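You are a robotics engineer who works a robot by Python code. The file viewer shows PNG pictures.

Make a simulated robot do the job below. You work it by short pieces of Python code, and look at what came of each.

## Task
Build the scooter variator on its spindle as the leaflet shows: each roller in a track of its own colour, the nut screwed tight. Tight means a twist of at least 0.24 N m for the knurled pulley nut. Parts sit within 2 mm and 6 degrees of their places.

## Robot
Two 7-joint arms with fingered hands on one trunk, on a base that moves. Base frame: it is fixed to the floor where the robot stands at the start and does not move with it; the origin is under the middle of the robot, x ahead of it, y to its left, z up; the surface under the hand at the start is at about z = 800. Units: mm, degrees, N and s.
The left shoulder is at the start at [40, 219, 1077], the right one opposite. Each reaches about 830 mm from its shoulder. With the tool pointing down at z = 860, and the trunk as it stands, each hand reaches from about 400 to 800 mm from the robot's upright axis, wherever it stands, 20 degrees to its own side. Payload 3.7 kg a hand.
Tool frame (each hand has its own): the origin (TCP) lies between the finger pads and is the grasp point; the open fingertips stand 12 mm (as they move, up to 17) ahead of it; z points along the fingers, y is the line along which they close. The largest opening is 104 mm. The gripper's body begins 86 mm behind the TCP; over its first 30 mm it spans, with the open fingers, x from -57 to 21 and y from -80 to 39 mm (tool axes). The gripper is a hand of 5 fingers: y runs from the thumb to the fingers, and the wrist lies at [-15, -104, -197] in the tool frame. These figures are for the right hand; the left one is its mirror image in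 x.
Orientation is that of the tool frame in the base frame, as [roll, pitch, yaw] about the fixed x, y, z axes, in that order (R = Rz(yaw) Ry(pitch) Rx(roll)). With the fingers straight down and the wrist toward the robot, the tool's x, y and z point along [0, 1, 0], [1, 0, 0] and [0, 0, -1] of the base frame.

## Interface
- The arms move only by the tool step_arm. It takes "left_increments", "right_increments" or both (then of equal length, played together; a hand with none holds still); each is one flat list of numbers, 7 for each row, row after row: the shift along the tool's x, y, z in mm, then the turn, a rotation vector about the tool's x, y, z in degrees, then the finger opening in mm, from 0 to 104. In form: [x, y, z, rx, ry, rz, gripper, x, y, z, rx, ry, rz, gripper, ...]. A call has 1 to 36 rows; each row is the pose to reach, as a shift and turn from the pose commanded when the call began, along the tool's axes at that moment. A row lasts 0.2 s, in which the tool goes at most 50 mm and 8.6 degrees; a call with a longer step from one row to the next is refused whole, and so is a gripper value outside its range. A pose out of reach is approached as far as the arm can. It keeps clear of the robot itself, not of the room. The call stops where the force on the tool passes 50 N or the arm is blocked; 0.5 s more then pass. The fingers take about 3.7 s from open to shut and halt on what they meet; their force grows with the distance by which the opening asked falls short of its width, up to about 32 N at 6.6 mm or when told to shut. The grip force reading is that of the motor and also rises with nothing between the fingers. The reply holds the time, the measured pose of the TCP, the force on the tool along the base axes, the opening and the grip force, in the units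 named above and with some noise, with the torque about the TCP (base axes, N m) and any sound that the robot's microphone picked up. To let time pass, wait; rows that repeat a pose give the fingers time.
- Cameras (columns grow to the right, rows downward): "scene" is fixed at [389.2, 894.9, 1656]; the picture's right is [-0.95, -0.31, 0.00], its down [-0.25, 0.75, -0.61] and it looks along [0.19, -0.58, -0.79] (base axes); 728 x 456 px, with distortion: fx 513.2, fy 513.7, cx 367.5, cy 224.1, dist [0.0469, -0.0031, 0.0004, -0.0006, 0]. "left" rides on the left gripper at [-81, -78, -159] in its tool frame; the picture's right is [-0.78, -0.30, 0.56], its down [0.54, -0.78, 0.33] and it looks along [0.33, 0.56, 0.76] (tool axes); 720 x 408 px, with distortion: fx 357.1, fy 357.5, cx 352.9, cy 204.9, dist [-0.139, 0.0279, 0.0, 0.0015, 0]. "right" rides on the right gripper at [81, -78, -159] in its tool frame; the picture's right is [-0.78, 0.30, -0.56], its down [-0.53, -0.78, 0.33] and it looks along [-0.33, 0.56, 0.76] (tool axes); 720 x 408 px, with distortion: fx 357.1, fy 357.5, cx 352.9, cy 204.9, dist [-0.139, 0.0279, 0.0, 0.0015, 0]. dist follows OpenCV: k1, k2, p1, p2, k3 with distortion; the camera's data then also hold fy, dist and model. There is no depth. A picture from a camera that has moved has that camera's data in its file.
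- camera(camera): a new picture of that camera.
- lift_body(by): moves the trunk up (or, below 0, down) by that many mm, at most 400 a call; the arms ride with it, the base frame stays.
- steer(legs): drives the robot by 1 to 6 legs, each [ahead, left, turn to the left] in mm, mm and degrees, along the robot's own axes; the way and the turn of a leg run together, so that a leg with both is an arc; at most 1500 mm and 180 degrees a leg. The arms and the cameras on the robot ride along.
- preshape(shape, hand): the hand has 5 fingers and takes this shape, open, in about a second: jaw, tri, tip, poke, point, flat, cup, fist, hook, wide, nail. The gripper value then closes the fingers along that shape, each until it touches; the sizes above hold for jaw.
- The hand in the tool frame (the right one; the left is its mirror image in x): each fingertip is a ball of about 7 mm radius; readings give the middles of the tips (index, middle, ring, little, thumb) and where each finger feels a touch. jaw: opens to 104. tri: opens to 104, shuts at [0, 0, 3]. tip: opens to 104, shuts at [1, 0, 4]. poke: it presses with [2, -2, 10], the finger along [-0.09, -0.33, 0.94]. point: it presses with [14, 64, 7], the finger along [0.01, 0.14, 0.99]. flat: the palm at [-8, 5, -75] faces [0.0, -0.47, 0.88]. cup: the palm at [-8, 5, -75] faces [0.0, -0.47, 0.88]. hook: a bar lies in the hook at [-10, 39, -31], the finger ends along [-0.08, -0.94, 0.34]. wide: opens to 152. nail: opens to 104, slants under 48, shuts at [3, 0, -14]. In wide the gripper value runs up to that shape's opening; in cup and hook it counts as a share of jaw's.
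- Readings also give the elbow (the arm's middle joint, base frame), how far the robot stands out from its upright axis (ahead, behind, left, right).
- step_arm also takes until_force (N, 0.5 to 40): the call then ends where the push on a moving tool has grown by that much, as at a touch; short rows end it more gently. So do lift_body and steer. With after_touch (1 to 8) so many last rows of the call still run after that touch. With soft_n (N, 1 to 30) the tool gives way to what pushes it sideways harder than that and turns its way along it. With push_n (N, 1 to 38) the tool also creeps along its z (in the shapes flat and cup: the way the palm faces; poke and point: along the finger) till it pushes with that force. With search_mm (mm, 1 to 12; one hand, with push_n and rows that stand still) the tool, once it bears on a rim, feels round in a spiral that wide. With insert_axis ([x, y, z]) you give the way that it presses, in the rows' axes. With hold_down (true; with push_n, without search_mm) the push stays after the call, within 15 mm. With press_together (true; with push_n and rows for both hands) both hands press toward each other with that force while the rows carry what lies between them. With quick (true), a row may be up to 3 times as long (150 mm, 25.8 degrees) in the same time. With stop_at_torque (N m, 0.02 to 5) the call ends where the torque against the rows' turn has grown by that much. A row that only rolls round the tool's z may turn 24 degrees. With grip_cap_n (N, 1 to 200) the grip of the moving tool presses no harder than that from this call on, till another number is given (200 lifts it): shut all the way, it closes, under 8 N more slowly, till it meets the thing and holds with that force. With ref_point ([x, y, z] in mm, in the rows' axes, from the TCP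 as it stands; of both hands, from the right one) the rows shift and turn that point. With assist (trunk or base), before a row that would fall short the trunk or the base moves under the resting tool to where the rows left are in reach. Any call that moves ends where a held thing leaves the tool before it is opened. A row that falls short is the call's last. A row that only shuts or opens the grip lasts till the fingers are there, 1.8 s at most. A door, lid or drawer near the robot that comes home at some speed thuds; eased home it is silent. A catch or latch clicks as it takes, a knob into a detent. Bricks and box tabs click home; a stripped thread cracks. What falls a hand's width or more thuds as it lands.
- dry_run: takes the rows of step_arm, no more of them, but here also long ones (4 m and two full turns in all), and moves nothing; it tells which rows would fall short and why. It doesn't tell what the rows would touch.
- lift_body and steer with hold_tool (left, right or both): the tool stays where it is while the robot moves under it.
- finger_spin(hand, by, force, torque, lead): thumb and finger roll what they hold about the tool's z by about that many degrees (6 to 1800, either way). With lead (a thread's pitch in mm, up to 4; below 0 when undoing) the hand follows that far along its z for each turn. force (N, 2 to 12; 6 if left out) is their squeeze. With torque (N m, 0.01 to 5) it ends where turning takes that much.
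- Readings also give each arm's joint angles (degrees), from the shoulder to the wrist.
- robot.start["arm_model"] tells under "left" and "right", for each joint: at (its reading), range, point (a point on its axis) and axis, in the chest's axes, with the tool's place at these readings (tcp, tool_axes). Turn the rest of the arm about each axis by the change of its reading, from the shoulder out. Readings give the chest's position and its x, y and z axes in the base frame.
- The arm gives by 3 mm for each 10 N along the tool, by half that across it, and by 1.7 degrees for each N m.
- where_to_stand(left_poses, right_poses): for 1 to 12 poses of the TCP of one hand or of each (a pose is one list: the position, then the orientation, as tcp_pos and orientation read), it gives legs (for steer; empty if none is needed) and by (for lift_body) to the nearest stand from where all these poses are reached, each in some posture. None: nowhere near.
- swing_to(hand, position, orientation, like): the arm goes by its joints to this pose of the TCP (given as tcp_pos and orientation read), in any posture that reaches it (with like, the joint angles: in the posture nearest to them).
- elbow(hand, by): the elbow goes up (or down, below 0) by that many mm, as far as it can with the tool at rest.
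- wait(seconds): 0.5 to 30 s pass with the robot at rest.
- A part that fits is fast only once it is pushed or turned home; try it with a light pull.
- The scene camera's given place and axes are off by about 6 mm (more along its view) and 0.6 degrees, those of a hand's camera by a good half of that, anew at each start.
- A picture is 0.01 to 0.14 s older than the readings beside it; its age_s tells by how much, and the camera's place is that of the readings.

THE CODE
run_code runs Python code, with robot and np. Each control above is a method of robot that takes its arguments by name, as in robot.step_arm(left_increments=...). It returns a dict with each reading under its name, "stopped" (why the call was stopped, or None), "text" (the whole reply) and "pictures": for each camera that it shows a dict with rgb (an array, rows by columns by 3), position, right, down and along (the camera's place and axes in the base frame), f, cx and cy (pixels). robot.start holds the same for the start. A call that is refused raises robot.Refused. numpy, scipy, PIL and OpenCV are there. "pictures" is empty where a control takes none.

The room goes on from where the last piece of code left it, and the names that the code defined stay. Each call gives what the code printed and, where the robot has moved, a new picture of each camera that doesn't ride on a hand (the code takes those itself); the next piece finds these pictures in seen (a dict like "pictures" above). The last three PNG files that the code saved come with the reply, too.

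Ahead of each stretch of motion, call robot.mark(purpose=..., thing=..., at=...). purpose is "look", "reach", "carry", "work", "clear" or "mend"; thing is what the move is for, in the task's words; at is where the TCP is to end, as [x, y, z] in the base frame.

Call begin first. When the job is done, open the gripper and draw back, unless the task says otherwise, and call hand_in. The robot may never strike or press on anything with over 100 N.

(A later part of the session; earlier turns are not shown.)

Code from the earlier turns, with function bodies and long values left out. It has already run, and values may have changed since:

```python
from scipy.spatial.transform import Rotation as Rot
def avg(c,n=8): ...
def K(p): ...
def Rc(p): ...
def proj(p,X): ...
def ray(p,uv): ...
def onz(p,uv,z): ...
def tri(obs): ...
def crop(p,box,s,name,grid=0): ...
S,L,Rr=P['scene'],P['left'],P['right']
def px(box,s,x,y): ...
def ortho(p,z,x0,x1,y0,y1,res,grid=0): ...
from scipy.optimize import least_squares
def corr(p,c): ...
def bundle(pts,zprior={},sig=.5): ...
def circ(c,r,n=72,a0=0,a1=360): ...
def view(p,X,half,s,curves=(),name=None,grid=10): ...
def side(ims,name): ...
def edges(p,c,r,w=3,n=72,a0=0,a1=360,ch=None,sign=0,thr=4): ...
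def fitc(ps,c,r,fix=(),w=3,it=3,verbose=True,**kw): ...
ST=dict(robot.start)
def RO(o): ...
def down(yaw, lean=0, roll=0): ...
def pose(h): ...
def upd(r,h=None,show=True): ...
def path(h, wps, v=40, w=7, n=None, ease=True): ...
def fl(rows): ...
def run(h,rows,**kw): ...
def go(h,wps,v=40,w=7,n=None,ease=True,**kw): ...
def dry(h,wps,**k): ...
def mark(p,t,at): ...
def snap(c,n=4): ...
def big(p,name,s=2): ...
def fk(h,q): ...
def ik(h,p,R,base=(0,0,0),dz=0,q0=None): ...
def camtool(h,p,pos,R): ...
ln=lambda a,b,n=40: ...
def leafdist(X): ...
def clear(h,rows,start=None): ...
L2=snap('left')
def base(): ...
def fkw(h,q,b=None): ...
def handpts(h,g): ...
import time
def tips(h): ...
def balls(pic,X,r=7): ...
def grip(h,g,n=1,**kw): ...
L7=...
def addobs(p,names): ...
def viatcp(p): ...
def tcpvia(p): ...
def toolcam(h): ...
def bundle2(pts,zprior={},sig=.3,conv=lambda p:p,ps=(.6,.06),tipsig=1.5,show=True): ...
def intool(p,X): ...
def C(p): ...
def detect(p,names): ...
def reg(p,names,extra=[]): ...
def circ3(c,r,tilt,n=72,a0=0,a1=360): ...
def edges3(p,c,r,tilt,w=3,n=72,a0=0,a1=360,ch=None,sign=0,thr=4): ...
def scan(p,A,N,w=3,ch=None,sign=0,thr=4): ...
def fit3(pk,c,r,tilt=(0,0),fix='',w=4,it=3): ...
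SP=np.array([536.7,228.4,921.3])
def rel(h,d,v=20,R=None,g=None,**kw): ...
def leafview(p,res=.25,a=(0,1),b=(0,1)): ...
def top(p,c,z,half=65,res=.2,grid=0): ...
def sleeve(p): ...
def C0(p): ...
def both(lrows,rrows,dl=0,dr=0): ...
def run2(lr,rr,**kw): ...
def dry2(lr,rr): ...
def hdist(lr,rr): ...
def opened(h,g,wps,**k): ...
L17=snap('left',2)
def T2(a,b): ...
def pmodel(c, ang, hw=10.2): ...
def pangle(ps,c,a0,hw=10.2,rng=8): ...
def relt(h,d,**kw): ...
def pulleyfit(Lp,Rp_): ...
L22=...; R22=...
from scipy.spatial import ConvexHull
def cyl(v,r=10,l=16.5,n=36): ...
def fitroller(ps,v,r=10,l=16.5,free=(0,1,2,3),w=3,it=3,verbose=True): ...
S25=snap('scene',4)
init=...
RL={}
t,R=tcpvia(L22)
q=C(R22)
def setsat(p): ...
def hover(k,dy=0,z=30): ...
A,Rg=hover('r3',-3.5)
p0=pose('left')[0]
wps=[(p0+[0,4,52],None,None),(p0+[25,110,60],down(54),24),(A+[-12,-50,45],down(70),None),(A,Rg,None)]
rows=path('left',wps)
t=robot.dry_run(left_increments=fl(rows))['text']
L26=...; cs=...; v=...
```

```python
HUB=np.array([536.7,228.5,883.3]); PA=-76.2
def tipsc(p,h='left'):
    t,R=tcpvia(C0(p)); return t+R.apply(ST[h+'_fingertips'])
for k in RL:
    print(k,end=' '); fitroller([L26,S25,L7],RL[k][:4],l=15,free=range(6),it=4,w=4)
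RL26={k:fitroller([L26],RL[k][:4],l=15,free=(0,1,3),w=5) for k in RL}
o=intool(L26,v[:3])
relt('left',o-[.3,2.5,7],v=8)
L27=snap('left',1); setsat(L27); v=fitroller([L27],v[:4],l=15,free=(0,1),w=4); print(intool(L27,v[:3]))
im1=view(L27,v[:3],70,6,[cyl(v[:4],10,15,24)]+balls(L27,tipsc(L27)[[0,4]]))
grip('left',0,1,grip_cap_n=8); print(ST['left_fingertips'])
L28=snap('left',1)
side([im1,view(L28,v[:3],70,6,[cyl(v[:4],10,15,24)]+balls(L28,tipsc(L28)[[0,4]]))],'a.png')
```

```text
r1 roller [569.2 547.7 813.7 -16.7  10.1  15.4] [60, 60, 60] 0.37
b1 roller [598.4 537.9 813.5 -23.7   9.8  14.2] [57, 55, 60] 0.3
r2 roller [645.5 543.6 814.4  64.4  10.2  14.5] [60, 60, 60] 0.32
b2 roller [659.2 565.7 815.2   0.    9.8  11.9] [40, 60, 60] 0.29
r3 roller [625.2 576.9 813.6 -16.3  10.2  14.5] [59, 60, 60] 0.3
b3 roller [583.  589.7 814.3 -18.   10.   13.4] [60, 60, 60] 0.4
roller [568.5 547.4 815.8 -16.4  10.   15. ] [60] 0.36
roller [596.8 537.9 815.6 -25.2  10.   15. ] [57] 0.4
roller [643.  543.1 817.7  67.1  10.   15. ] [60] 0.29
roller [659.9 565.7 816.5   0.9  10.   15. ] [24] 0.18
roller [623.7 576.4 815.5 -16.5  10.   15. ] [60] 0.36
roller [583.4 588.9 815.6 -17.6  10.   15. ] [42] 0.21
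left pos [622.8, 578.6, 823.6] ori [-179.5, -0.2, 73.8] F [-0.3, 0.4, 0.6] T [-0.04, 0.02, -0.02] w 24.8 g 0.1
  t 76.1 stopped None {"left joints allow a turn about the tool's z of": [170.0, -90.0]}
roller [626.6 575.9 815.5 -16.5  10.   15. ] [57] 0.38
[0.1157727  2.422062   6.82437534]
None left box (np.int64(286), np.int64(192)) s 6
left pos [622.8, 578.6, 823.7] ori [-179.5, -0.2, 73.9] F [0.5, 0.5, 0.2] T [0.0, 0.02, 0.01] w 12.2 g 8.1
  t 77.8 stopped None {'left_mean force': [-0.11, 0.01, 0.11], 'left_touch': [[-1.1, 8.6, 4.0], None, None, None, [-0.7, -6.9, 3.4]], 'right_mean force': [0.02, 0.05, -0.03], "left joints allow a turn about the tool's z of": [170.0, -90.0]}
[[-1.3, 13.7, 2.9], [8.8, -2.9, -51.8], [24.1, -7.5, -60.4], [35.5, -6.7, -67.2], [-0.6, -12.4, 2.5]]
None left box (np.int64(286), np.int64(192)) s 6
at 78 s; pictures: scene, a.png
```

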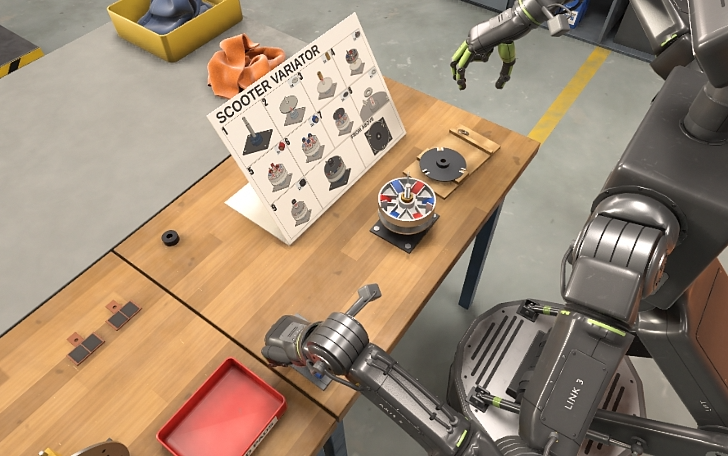

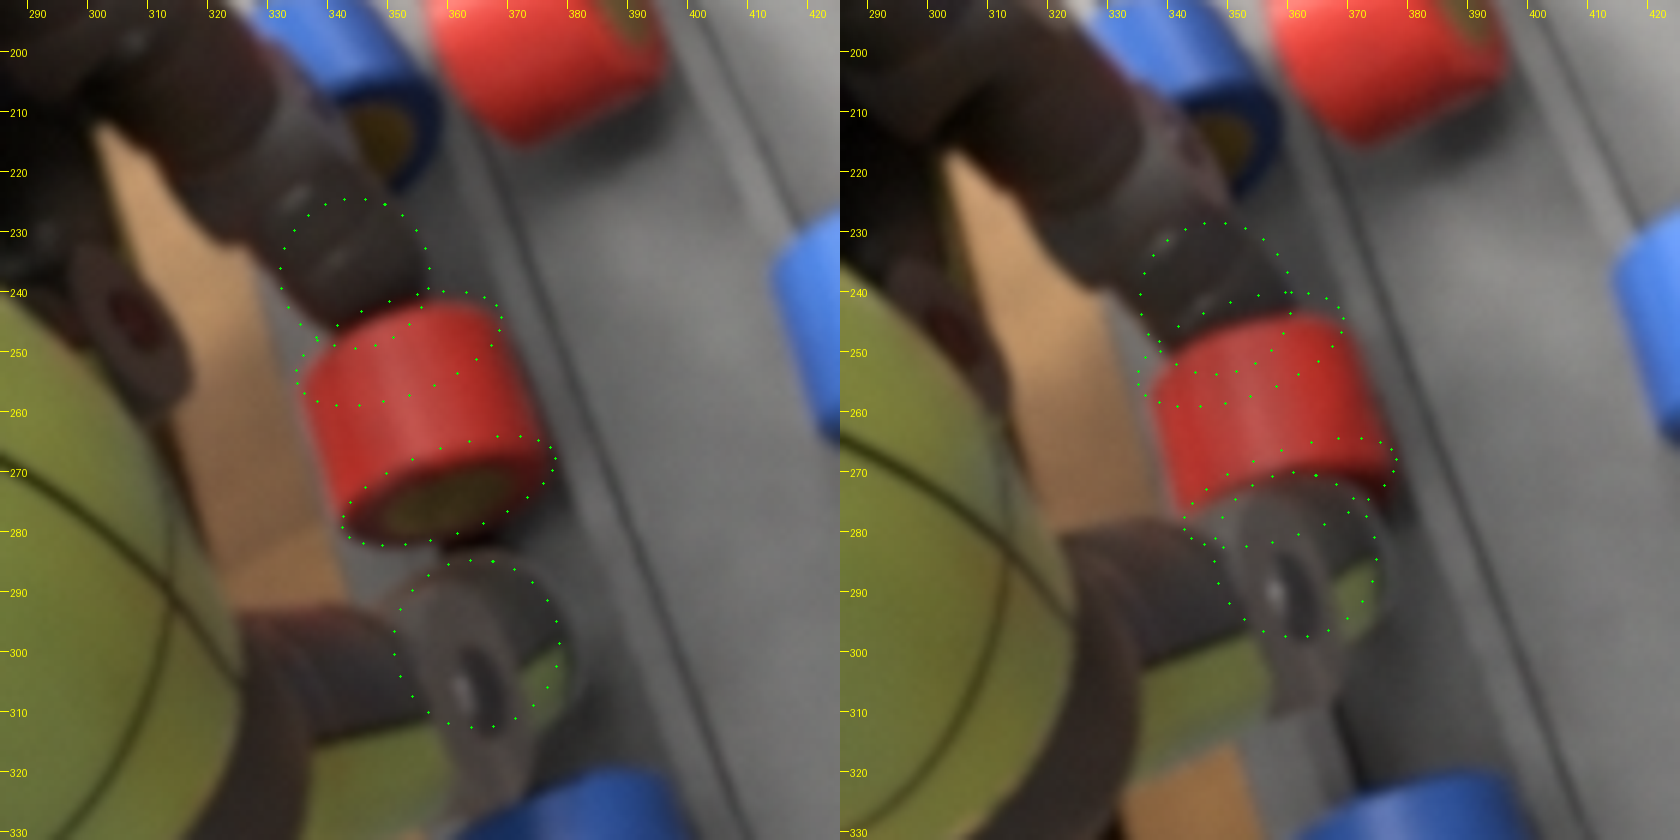

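```python
def trackpose(k,H,roll=0,z=18,rad=27.5,ino=(.7,1,8.5)):
    a=np.radians(PA+k); R=down(PA+H+90,0,roll)
    return HUB+[rad*np.cos(a),rad*np.sin(a),z]-R.apply(ino),R
def slerp(Ra,Rb,s): return Ra*Rot.from_rotvec((Ra.inv()*Rb).as_rotvec()*s)
def carry(k,H,roll,name):
    A,Rp=trackpose(k,H,roll); p0,R0=pose('left')
    wps=[(p0+[0,-2,32],None,None),(.5*(p0+A)*[1,1,0]+[0,0,945],slerp(R0,Rp,.5),None),(A+[3,14,42],Rp,None),(A,Rp,None)]
    rows=path('left',wps,v=38); t=robot.dry_run(left_increments=fl(rows))['text']; print(len(rows),t.split('\n')[0])
    assert t.startswith('every')
    mark('carry',name,A-[0,0,20]); r=run('left',rows); time.sleep(.3); print(ST['left_joint angles']); return r
def colsat(p,col):
    f=p['rgb'].astype(float); d=(f[...,0]-f[...,1:].max(2)) if col=='r' else (f[...,2]-f[...,0])
    p['sat']=np.stack([np.clip(d/(f.max(2)+15)*255,0,130)]*3,2)
def lookplace(k,col,ino=(.7,1,8.5)):
    global Lp,Rq,PA
    Lp=snap('left',2); Rq=snap('right',2); reg(Rq,['b3','b4','ramp'])
    f=fitc([Lp],HUB,57.5,fix='zr',ch=[0,0,1],sign=-1,w=6,verbose=False); f2=fitc([Rq],HUB,57.5,fix='zr',ch=[0,0,1],sign=-1,w=3,verbose=False)
    print('rim L',(f[:2]-HUB[:2]).round(1),'rim R',(f2[:2]-HUB[:2]).round(1))
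    t,R=tcpvia(Lp)
    Lp['d']=np.r_[Rc(Lp)@np.r_[HUB[:2]-f[:2],0],0,0,0]; t=t+np.r_[HUB[:2]-f[:2],0]
    print('angle',pangle([Lp,Rq],HUB,PA))
    ey=R.apply([0,1,0]); v0=np.r_[t+R.apply(ino),np.degrees(np.arctan2(ey[1],ey[0]))]
    return v0
r=carry(90,0,0,'red roller')
v0=lookplace(90,'r'); print(v0)
cs=pmodel(HUB,PA)+[cyl(v0,10,15,24)]
side([view(Lp,v0[:3]-[0,0,10],80,6,cs),view(Rq,v0[:3]-[0,0,10],55,8,cs)],'a.png')
```

```text
13 every row is in reach
left pos [562.1, 236.8, 907.7] ori [-179.9, -0.2, 13.8] F [-0.1, 0.0, -0.2] T [0.03, -0.04, 0.02] w 10.4 g 8.3
  t 81.5 stopped None {'left_touch': [[0.1, 7.8, 4.1], None, None, None, [-0.6, -6.7, 2.4]], "left joints allow a turn about the tool's z of": [80.0, -10.0]}
[-45.6, 130.5, 38.8, 116.5, 120.7, -30.1, -17.5]
reg right ['b3', 'b4', 'ramp'] [ 0.49  0.86  0.27 -0.03  0.03 -0.03] res [-0.   0.1  0.   0.   0.  -0. ]
rim L [0.3 1.3] rim R [0.  0.1]
angle [-75.8, -76.4]
[563.53920617 234.23153177 896.96333682 -76.11273091]
None left box (np.int64(287), np.int64(188)) s 6
None right box (np.int64(125), np.int64(33)) s 8
at 82 s; pictures: scene, a.png
```

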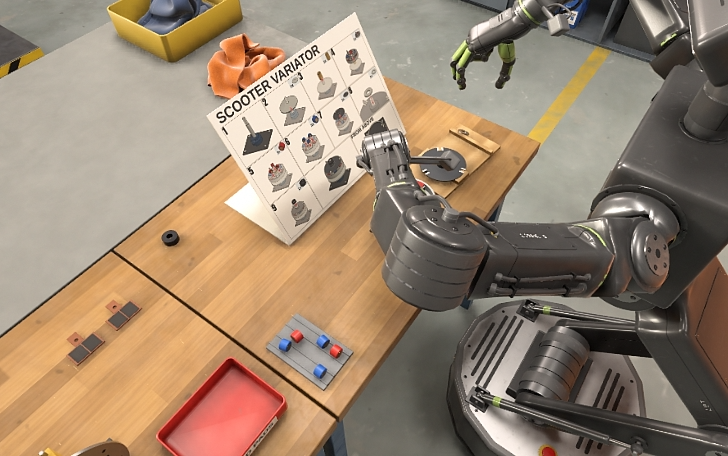

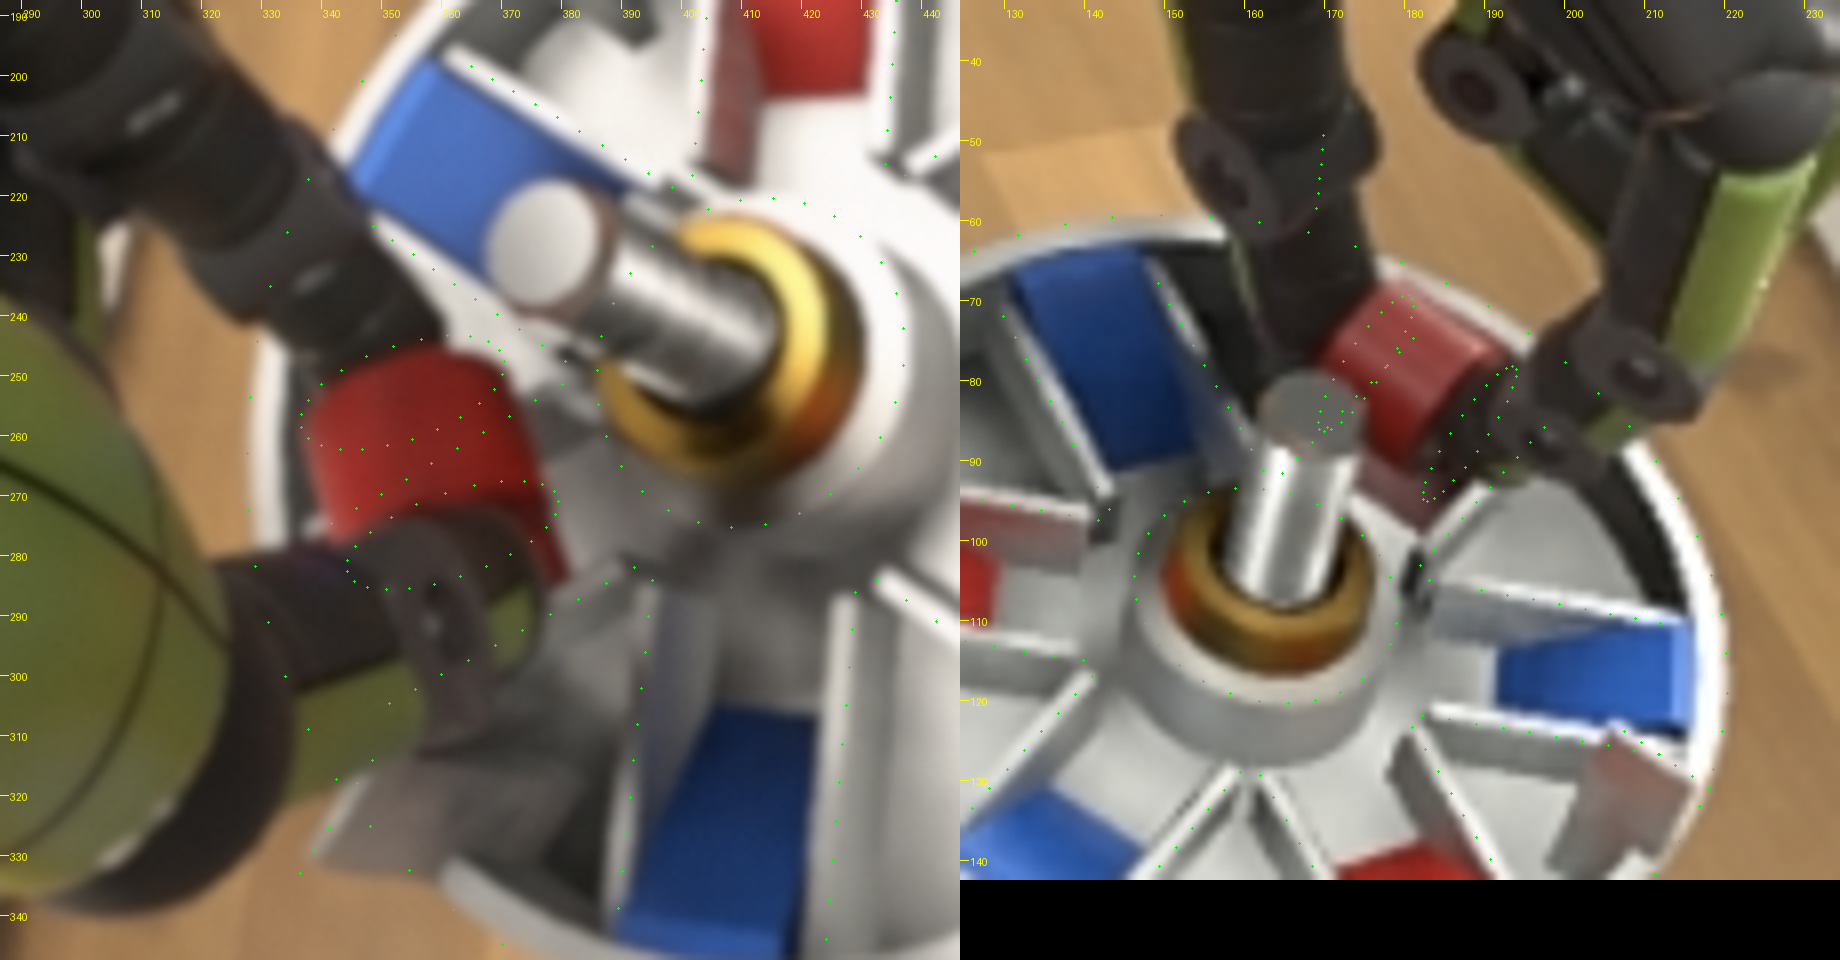

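```python
def regrim(p):
    p['d']=np.zeros(6)
    f=fitc([p],HUB,57.5,fix='r',ch=[0,0,1],sign=-1,w=6,it=5,n=144,verbose=False)
    d=HUB-f[:3]; p['d']=np.r_[Rc(p)@d,0,0,0]
    tp=fitc([p],SP,5,fix='z',w=2,verbose=False)
    print('shift',d.round(1),'tip check',(tp[:2]-SP[:2]).round(1),tp[3].round(1)); return d
def lookplace(k,col,ino=(.7,1,8.5),new=True):
    global Lp,Rq,PA
    if new: Lp=snap('left',2); Rq=snap('right',2); reg(Rq,['b3','b4','ramp'])
    t,R=tcpvia(Lp); t=t+regrim(Lp)
    an=pangle([Lp,Rq],HUB,PA); print('angle',an)
    if abs(an[0]-an[1])<1.5: PA=float(np.mean(an))
    ey=R.apply([0,1,0]); v0=np.r_[t+R.apply(ino),np.degrees(np.arctan2(ey[1],ey[0]))]
    loc=Rot.from_euler('z',PA+k,degrees=True).inv().apply(v0[:3]-HUB); print('roller radial, lateral, z',loc.round(1),'tcp reading - camera',(pose('left')[0]-t).round(1))
    cs=pmodel(HUB,PA)+[cyl(v0,10,15,24)]
    side([view(Lp,v0[:3]-[0,0,10],80,6,cs),view(Rq,v0[:3]-[0,0,10],55,8,cs)],'a.png')
    return loc
loc=lookplace(90,'r',new=False)
```

```text
shift [-0.5 -1.   0.9] tip check [-0. -0.] 5.1
angle [-75.7, -76.4]
roller radial, lateral, z [27.4 -0.5 14.5] tcp reading - camera [-0.4  1.4  1.4]
None left box (np.int64(287), np.int64(188)) s 6
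None right box (np.int64(125), np.int64(33)) s 8
at 82 s; pictures: a.png
```

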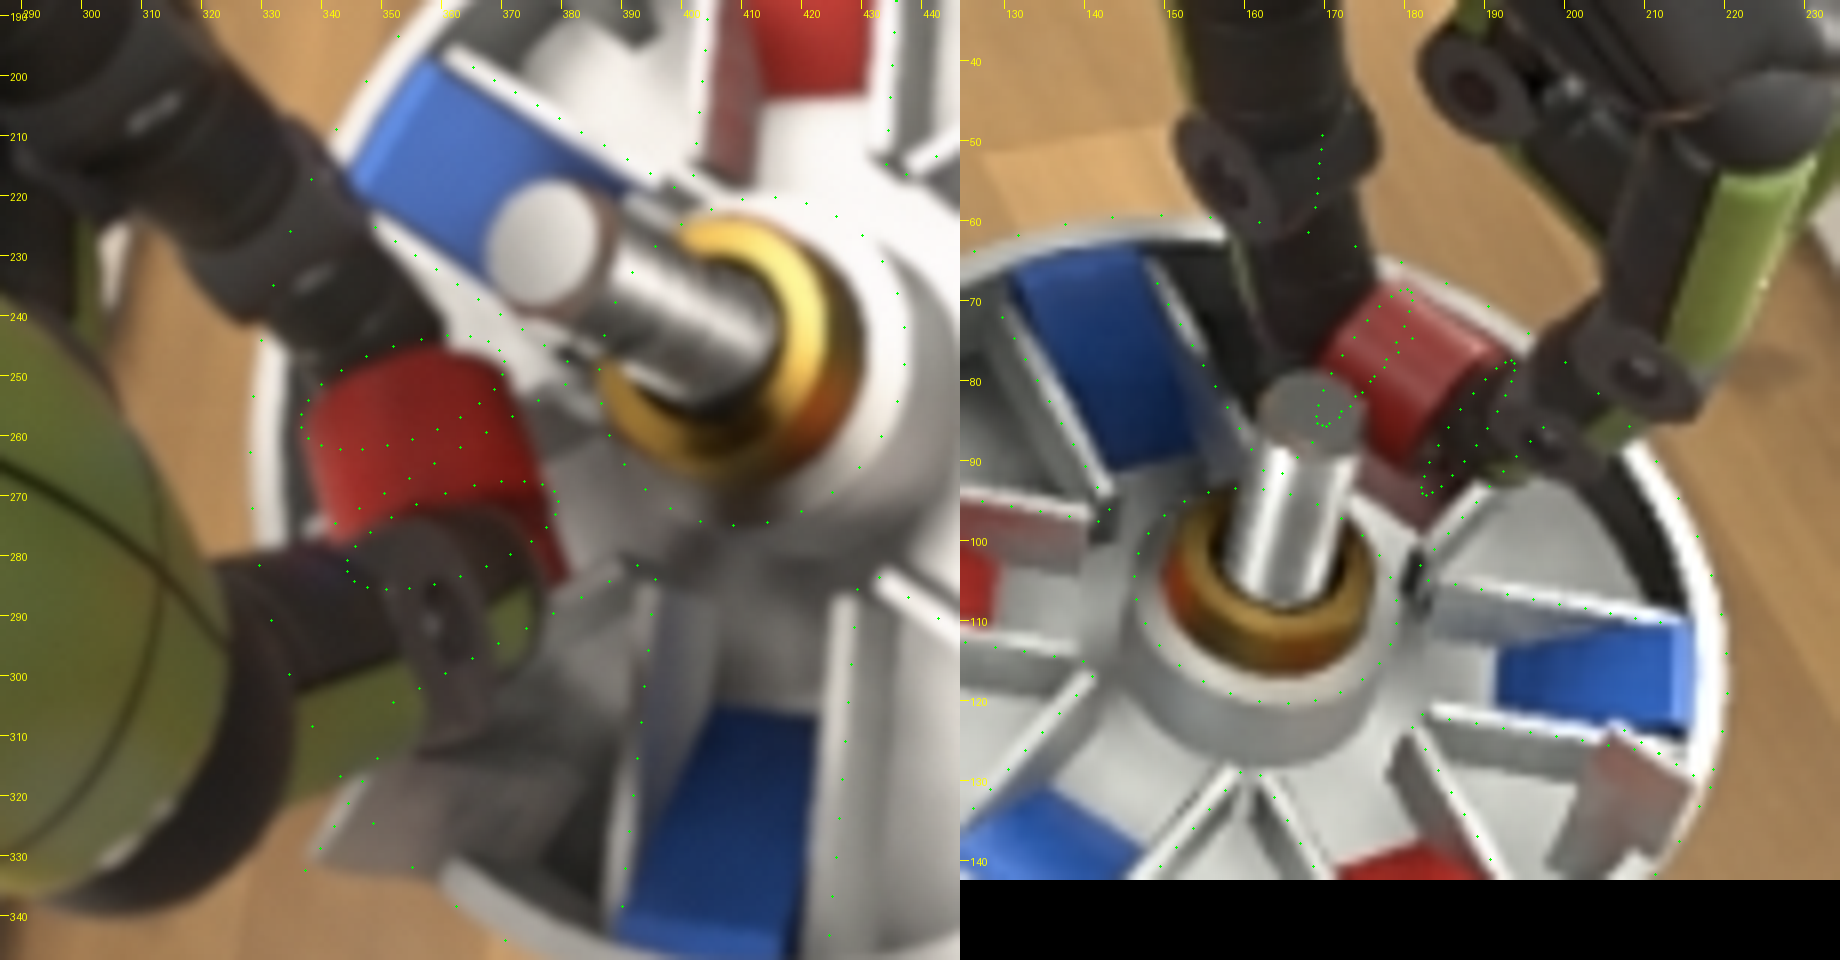

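```python
def lower(k,loc,zt=-3,rad=27.3):
    d=Rot.from_euler('z',PA+k,degrees=True).apply([rad-loc[0],-loc[1],0]); p0=pose('left')[0]; dz=zt-loc[2]
    return go('left',[(p0+d+[0,0,.3*dz],None,None),(p0+d+[0,0,dz],None,None)],v=4.5,ease=False,until_force=3)
r=lower(90,loc+[0,.7,0])
loc=lookplace(90,'r',(.7,.4,8.5))
```

```text
left pos [562.5, 236.4, 890.5] ori [-179.9, -0.2, 13.8] F [0.5, 0.0, -0.2] T [0.02, -0.01, 0.0] w 10.3 g 8.2
  t 82.7 stopped None {'left_touch': [[-0.8, 7.7, 3.7], None, None, None, [0.1, -8.3, 3.4]], "left joints allow a turn about the tool's z of": [80.0, -10.0]}
reg right ['b3', 'b4', 'ramp'] [-0.89  0.65 -0.28 -0.02 -0.05 -0.03] res [-0.   0.1 -0.1  0.   0.  -0.1]
shift [ 0.1 -0.6  1.5] tip check [-0.1 -0.3] 5.1
angle [-74.0, -75.2]
roller radial, lateral, z [26.5 -1.  -2.3] tcp reading - camera [0.7 1.6 1. ]
None left box (np.int64(288), np.int64(189)) s 6
None right box (np.int64(121), np.int64(43)) s 8
at 83 s; pictures: scene, a.png
```

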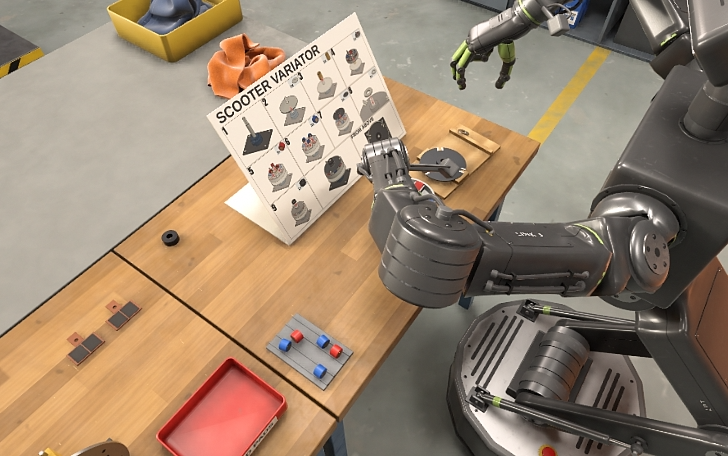

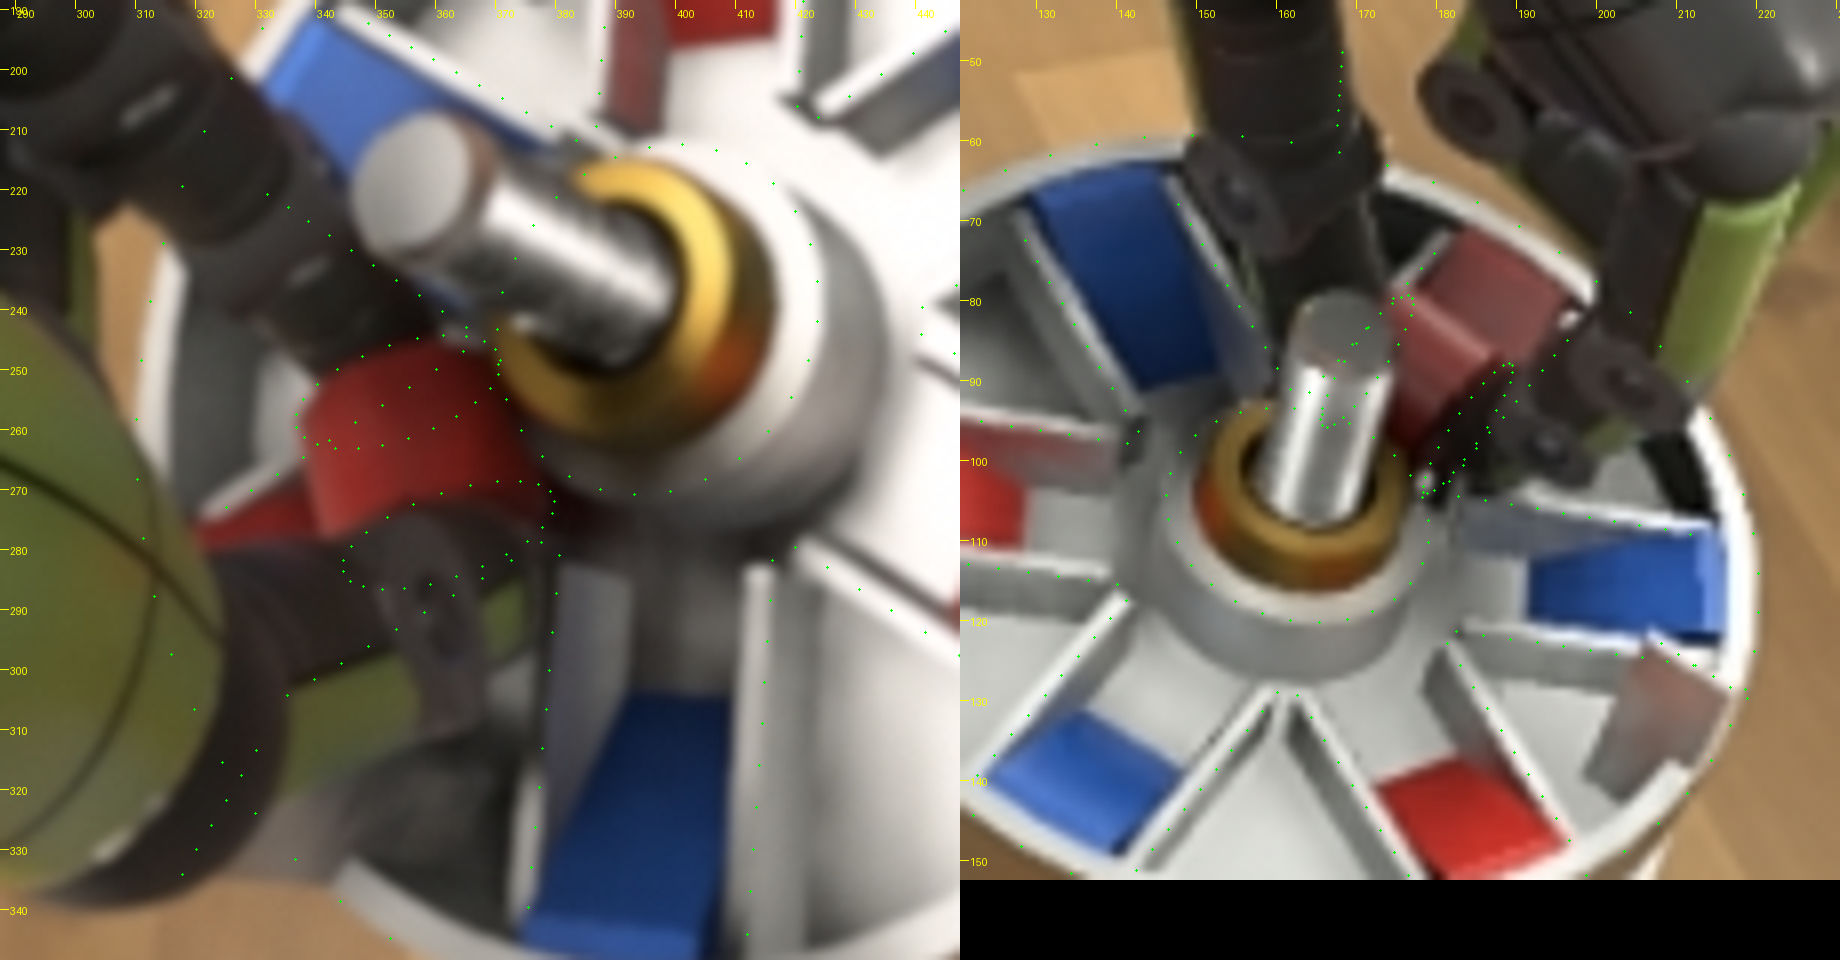

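```python
RL.update({'r1':np.array([569.2,547.7,814,-16.7]),'b1':np.array([598.4,537.9,814,-23.7]),'r2':np.array([645.5,543.6,815.3,64.6-180]),'b2':np.array([659.2,565.7,815,0]),'b3':np.array([583,589.7,814,-17.5])})
def tohover(k,want,name,g=24):
    v=RL[k]; Rg=down(v[3]+90); A=v[:3]-Rg.apply(want)+[0,0,28]
    mark('clear',name if k!='b1' else 'red roller',pose('left')[0]+[0,0,50]); grip('left',21)
    p0,R0=pose('left')
    wps=[(p0+[0,3,50],None,None),(.5*(p0+A)*[1,1,0]+[0,0,942],slerp(R0,Rg,.5),g),(A+[-4,-22,34],Rg,None),(A,Rg,None)]
    rows=path('left',wps,v=40); t=robot.dry_run(left_increments=fl(rows))['text']; print(len(rows),t.split('\n')[0])
    assert t.startswith('every') and ST['left_width']>17
    mark('reach',name,A-[0,0,28]); run('left',rows); time.sleep(.3); print(ST['left_joint angles'])
    return lookroller(k,True)
def lookroller(k,check=False,free=(0,1,3)):
    global Lh,PA
    Lh=snap('left',2); setsat(Lh); v=fitroller([Lh],RL[k][:4],l=15,free=free,w=5); o=intool(Lh,v[:3]); print('in tool',o.round(1),'yaw diff',round(v[3]+90-ST['left_orientation'][2],1))
    ims=[view(Lh,v[:3],90,5,[cyl(v[:4],10,15,24)]+balls(Lh,tipsc(Lh)[[0,4]]))]
    if check:
        q=snap('right',2); reg(q,['b3','b4','ramp']); an=pangle([q],HUB,PA); print('pulley angle',an); PA=an[0]+.3; ims.append(view(q,HUB,75,6,pmodel(HUB,PA)))
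    side(ims,'a.png'); return v,o
v,o=tohover('r2',[11,-3,8.3],'red roller')
```

```text
left pos [562.4, 237.3, 890.8] ori [-179.9, -0.2, 13.8] F [1.1, 0.3, 2.2] T [-0.01, -0.04, 0.01] w 22.9 g 0.3
  t 84.0 stopped None {'left_mean force': [1.17, 0.24, 0.41], 'left_touch': [[-3.2, 20.9, 11.4], None, None, None, [-3.0, -20.8, 10.9]], 'right_mean force': [-0.02, -0.05, 0.12], "left joints allow a turn about the tool's z of": [80.0, -10.0]}
12 every row is in reach
left pos [634.6, 545.7, 851.6] ori [-179.9, 0.0, -25.5] F [-0.1, -0.6, -0.1] T [0.03, -0.01, 0.0] w 24.1 g 0.0
  t 87.5 stopped None {"left joints allow a turn about the tool's z of": [70.0, -260.0]}
[-63.7, 113.4, 42.2, 63.5, 144.7, -88.5, -114.9]
roller [ 645.2  545.2  815.3 -114.6   10.    15. ] [41] 0.29
in tool [10.2 -5.7 36.4] yaw diff 0.9
None left box (np.int64(284), np.int64(201)) s 5
reg right ['b3', 'b4', 'ramp'] [-0.42 -0.03 -0.38  0.01 -0.03 -0.02] res [-0.1  0.  -0.1  0.   0.1 -0.1]
pulley angle [-74.5]
None right box (np.int64(88), np.int64(32)) s 6
at 88 s; pictures: scene, a.png
```

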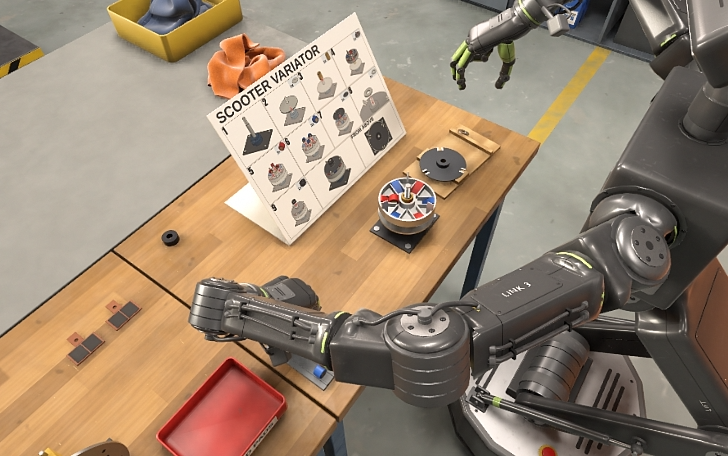

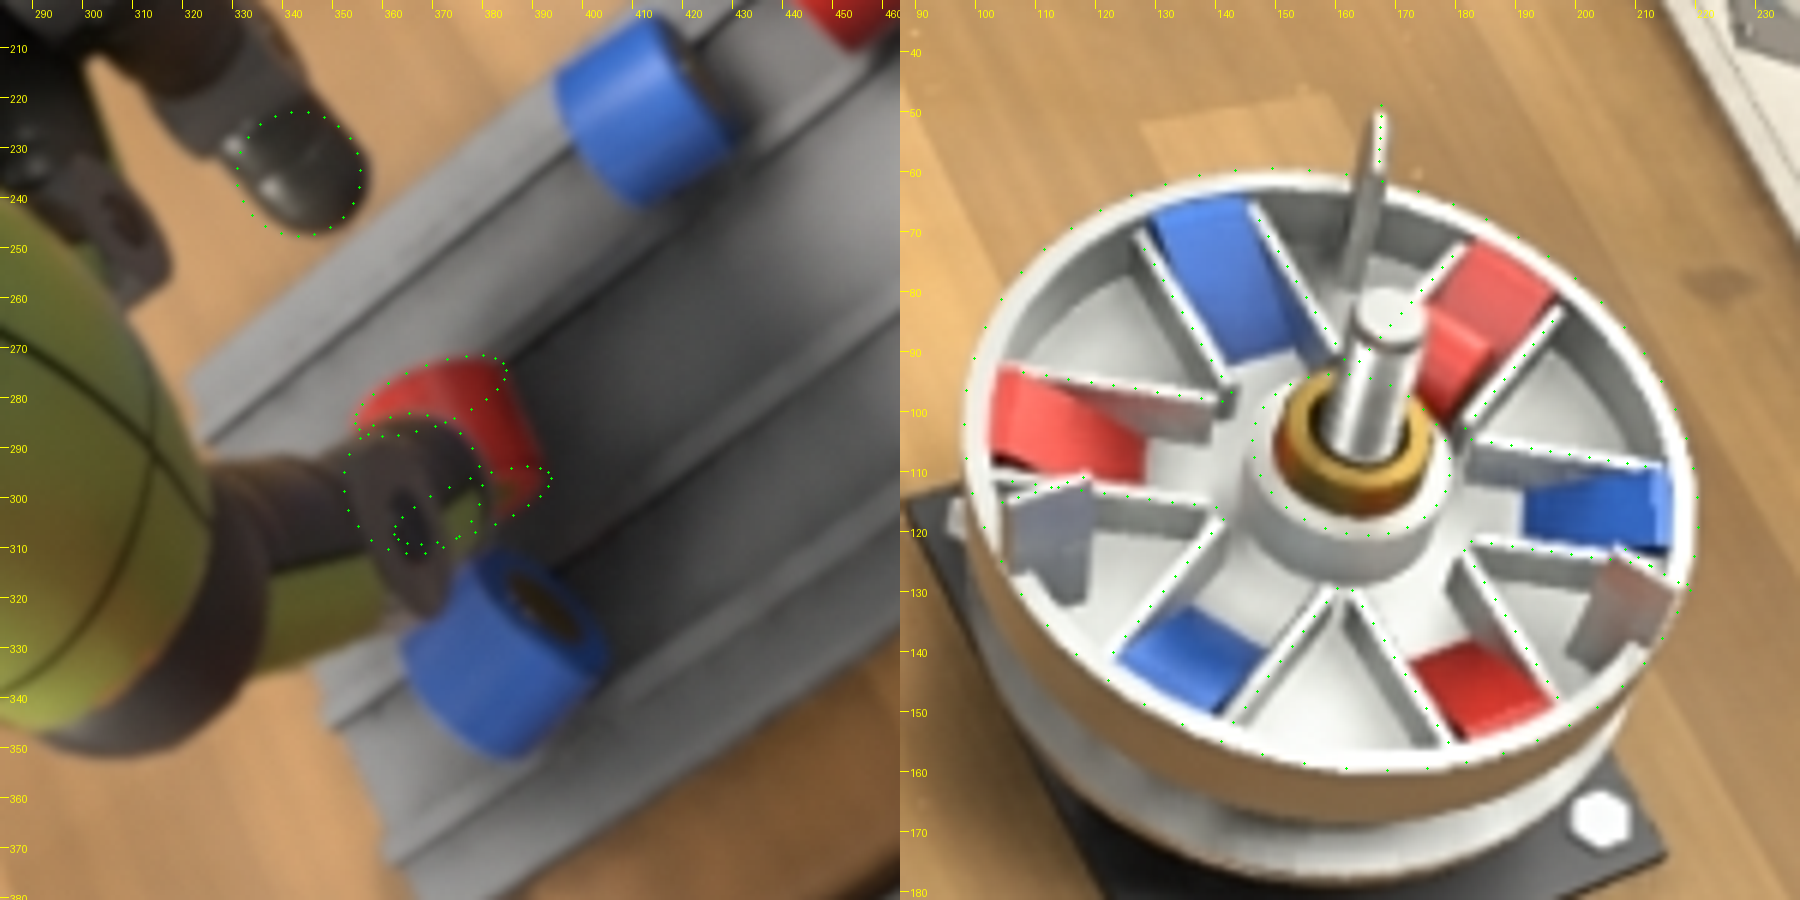

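```python
b=fitroller([Lh],RL['b2'][:4],l=15,free=(0,1,3),w=5); print('b2 in tool',intool(Lh,b[:3]))
p0,R0=pose('left')
go('left',[(p0+R0.apply(o-[11.5,-2.8,22]),None,None),(p0+R0.apply(o-[11,-2.8,9]),None,None),(p0+R0.apply(o-[2,-2.8,8]),None,None)],v=6)
v,o=lookroller('r2',free=(0,1,3))
```

```text
roller [658.  566.5 815.  -10.3  10.   15. ] [57] 0.45
b2 in tool [ 12.57587841 -30.42258754  36.70065983]
left pos [644.2, 544.8, 823.0] ori [-180.0, 0.0, -25.5] F [-0.3, 0.2, -0.5] T [0.0, -0.01, 0.02] w 24.1 g 0.0
  t 89.6 stopped None {"left joints allow a turn about the tool's z of": [20.0, -280.0]}
roller [ 646.4  545.3  815.3 -118.6   10.    15. ] [60] 0.38
in tool [ 0.4 -2.4  6. ] yaw diff -3.1
None left box (np.int64(268), np.int64(179)) s 5
at 90 s; pictures: scene, a.png
```

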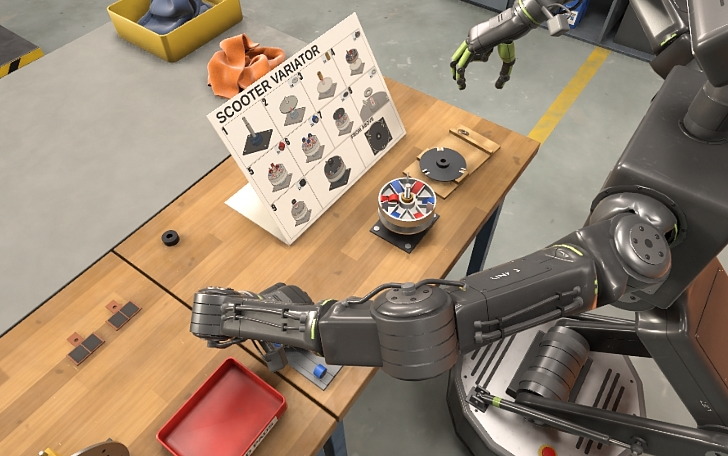

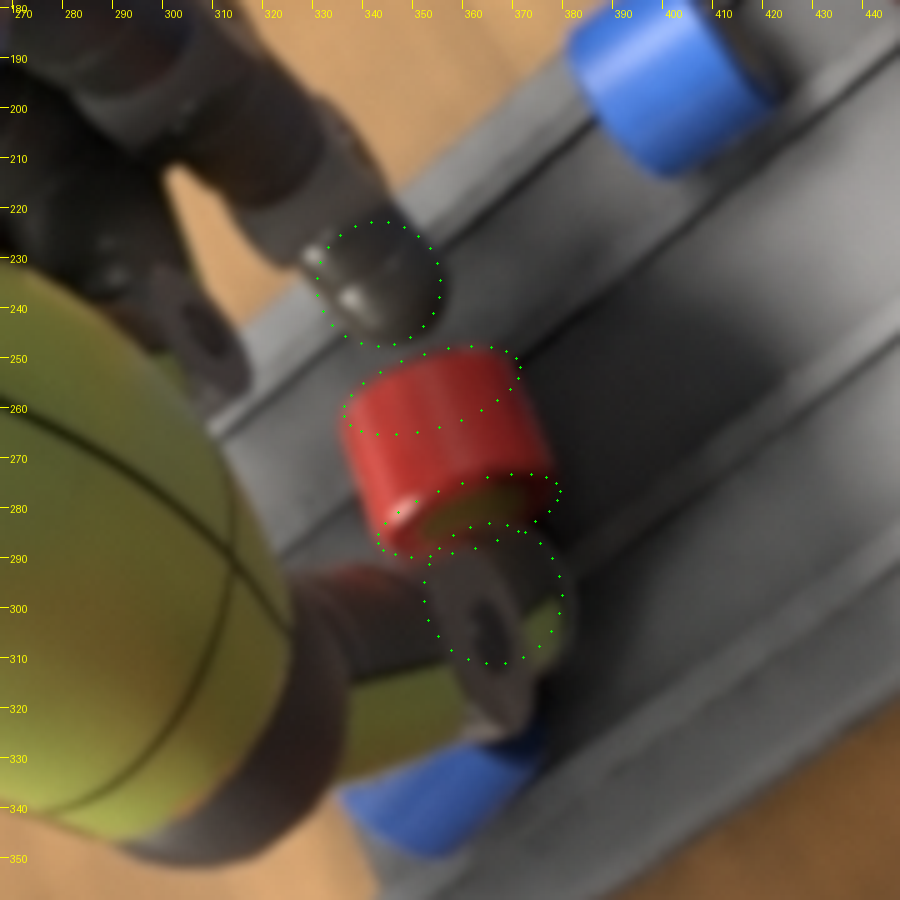

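```python
def held():
    t=ST.get('left_touch') or [None]*5
    return 8<ST['left_width']<17 and ST['left_grasp_force']>3
grip('left',0,1,grip_cap_n=8); assert held()
r=carry(210,-60,12,'red roller')
if not r['stopped']: loc=lookplace(210,'r',(.7,0,7.5))
```

```text
left pos [644.1, 544.9, 822.9] ori [-179.9, 0.0, -25.5] F [0.7, -0.2, 0.1] T [-0.02, 0.03, -0.03] w 12.2 g 8.0
  t 91.2 stopped None {'left_mean force': [0.03, 0.34, 0.12], 'left_touch': [[-0.8, 8.2, 2.5], None, None, None, [0.7, -7.5, 2.8]], 'right_mean force': [-0.07, 0.04, 0.02], "left joints allow a turn about the tool's z of": [20.0, -280.0]}
13 every row is in reach
left pos [517.9, 248.3, 908.9] ori [179.7, -11.8, -44.1] F [-0.1, 0.0, 0.4] T [0.01, 0.0, -0.01] w 11.4 g 7.8
  t 94.3 stopped None {'left_touch': [[-1.1, 8.3, 4.9], None, None, None, [0.7, -8.0, 3.3]], "left joints allow a turn about the tool's z of": [80.0, -70.0]}
[-49.4, 130.0, 42.5, 111.9, 149.8, -51.8, -95.3]
reg right ['b3', 'b4', 'ramp'] [-0.42 -0.06 -0.4   0.01 -0.03 -0.02] res [-0.1  0.1 -0.  -0.   0.1 -0.1]
shift [-1.4 -0.8 -0. ] tip check [-0.1  0.4] 5.2
angle [-75.3, -74.2]
roller radial, lateral, z [25.2  0.8 17.6] tcp reading - camera [1.2 1.  0.8]
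None left box (np.int64(290), np.int64(188)) s 6
None right box (np.int64(81), np.int64(44)) s 8
at 94 s; pictures: scene, a.png
```

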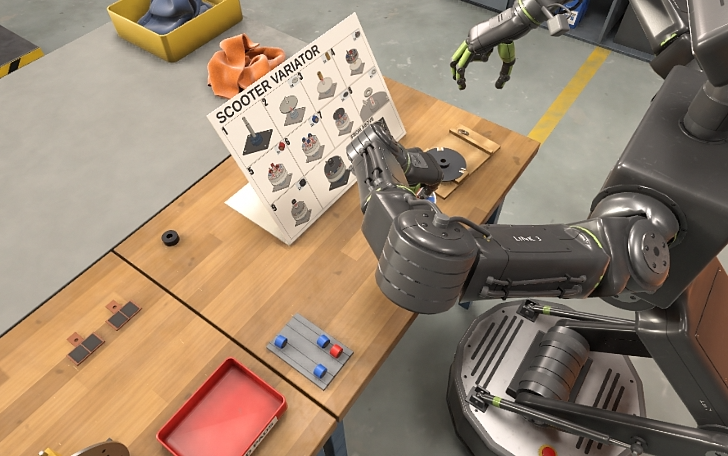

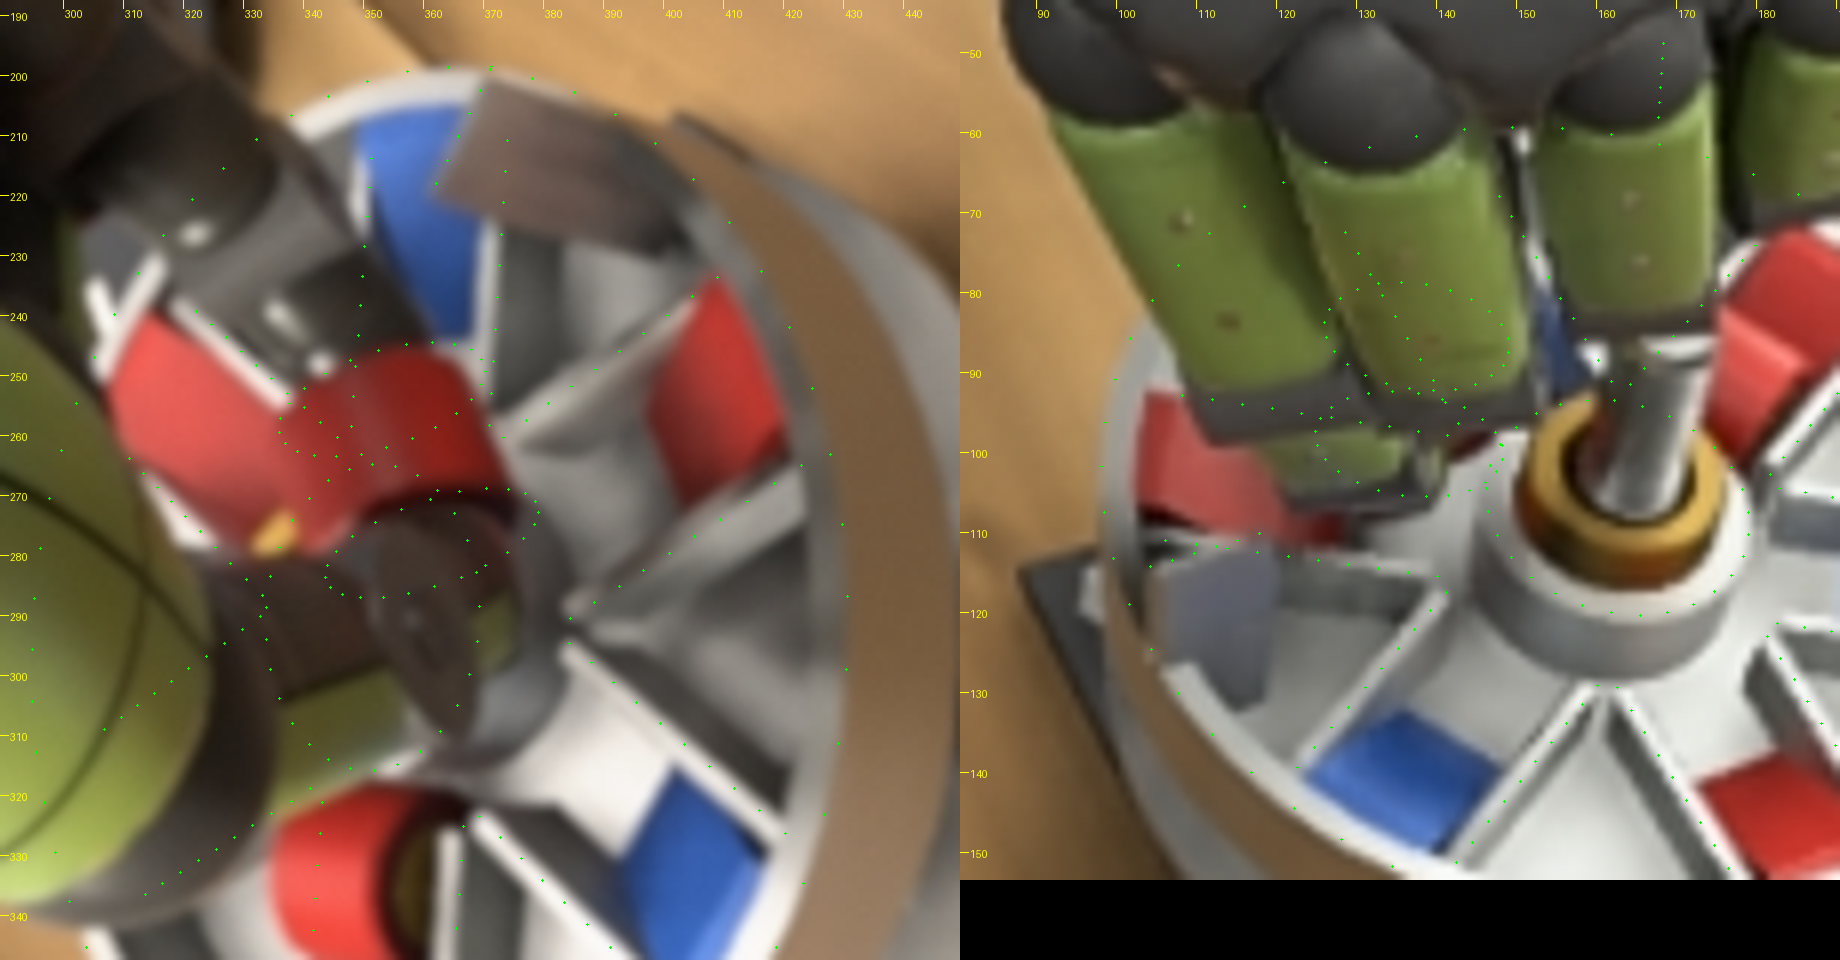

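```python
r=lower(210,loc+[-.8,0,0],zt=-2)
loc=lookplace(210,'r',(1.5,0,7.5))
```

```text
left pos [515.3, 251.5, 896.2] ori [179.7, -11.9, -44.1] F [0.7, -0.8, 0.8] T [-0.05, 0.03, -0.01] w 11.3 g 8.1
  t 95.9 stopped stopped in row 5 (left hand): the force on the tool changed by as much as was asked; the commanded pose now lies on the row's line, as far along as the tool got {'left_touch': [[-1.2, 6.8, 4.6], None, None, None, [-0.6, -7.7, 3.0]], "left joints allow a turn about the tool's z of": [80.0, -80.0], 'stopped in row 5 (left hand)': "the force on the tool changed by as much as was asked; the commanded pose now lies on the row's line, as far along as the tool got"}
reg right ['b3', 'b4', 'ramp'] [ 0.26 -0.42 -0.43  0.02 -0.   -0.  ] res [-0.1 -0.  -0.  -0.1  0.1  0. ]
Traceback (most recent call last):
  File "code54", line 11, in lookplace
    t,R=tcpvia(Lp); t=t+regrim(Lp)
                        ~~~~~~^^^^
  File "code54", line 6, in regrim
    tp=fitc([p],SP,5,fix='z',w=2,verbose=False)
  File "code7", line 24, in fitc
    s=least_squares(f,v[free],loss='cauchy',f_scale=.4); v[free]=s.x
  File "code7", line 23, in f
    return np.concatenate([np.linalg.norm(np.atleast_2d(onz(q,e,vv[2]))[:,:2]-vv[:2],axis=1)-vv[3] for q,e in E if len(e)])
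           ~~~~~~~~~~~~~~^^^^^^^^^^^^^^^^^^^^^^^^^^^^^^^^^^^^^^^^^^^^^^^^^^^^^^^^^^^^^^^^^^^^^^^^^^^^^^^^^^^^^^^^^^^^^^^^^^
ValueError: need at least one array to concatenate
at 96 s; pictures: scene
```

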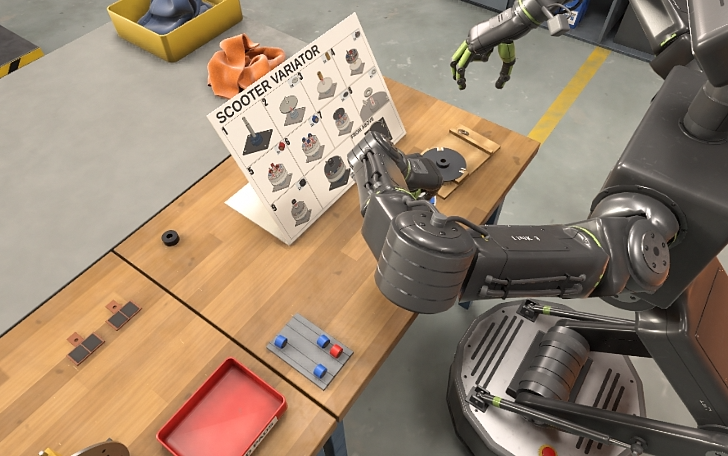

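```python
def regrim(p):
    p['d']=np.zeros(6)
    f=fitc([p],HUB,57.5,fix='r',ch=[0,0,1],sign=-1,w=6,it=5,n=144,verbose=False)
    d=HUB-f[:3]; p['d']=np.r_[Rc(p)@d,0,0,0]; print('shift',d.round(1)); return d
loc=lookplace(210,'r',(1.5,0,7.5))
t,R=tcpvia(C0(Lp)); v0=np.r_[t+R.apply([1.5,0,7.5]),ST['left_orientation'][2]-90]
side([view(Lp,v0[:3],50,9),view(Lp,v0[:3],50,9,pmodel(HUB,PA)+[cyl(v0,10,15,36)])],'b.png')
```

```text
reg right ['b3', 'b4', 'ramp'] [ 0.26 -0.42 -0.43  0.02 -0.   -0.  ] res [-0.1 -0.  -0.  -0.1  0.1  0. ]
shift [-0.9 -2.6 -0.1]
angle [-75.4, -74.1]
roller radial, lateral, z [26.7  0.8  5.6] tcp reading - camera [0.3 2.7 0.3]
None left box (np.int64(289), np.int64(188)) s 6
None right box (np.int64(79), np.int64(50)) s 8
None left box (np.int64(306), np.int64(217)) s 9
None left box (np.int64(306), np.int64(217)) s 9
at 96 s; pictures: a.png, b.png
```

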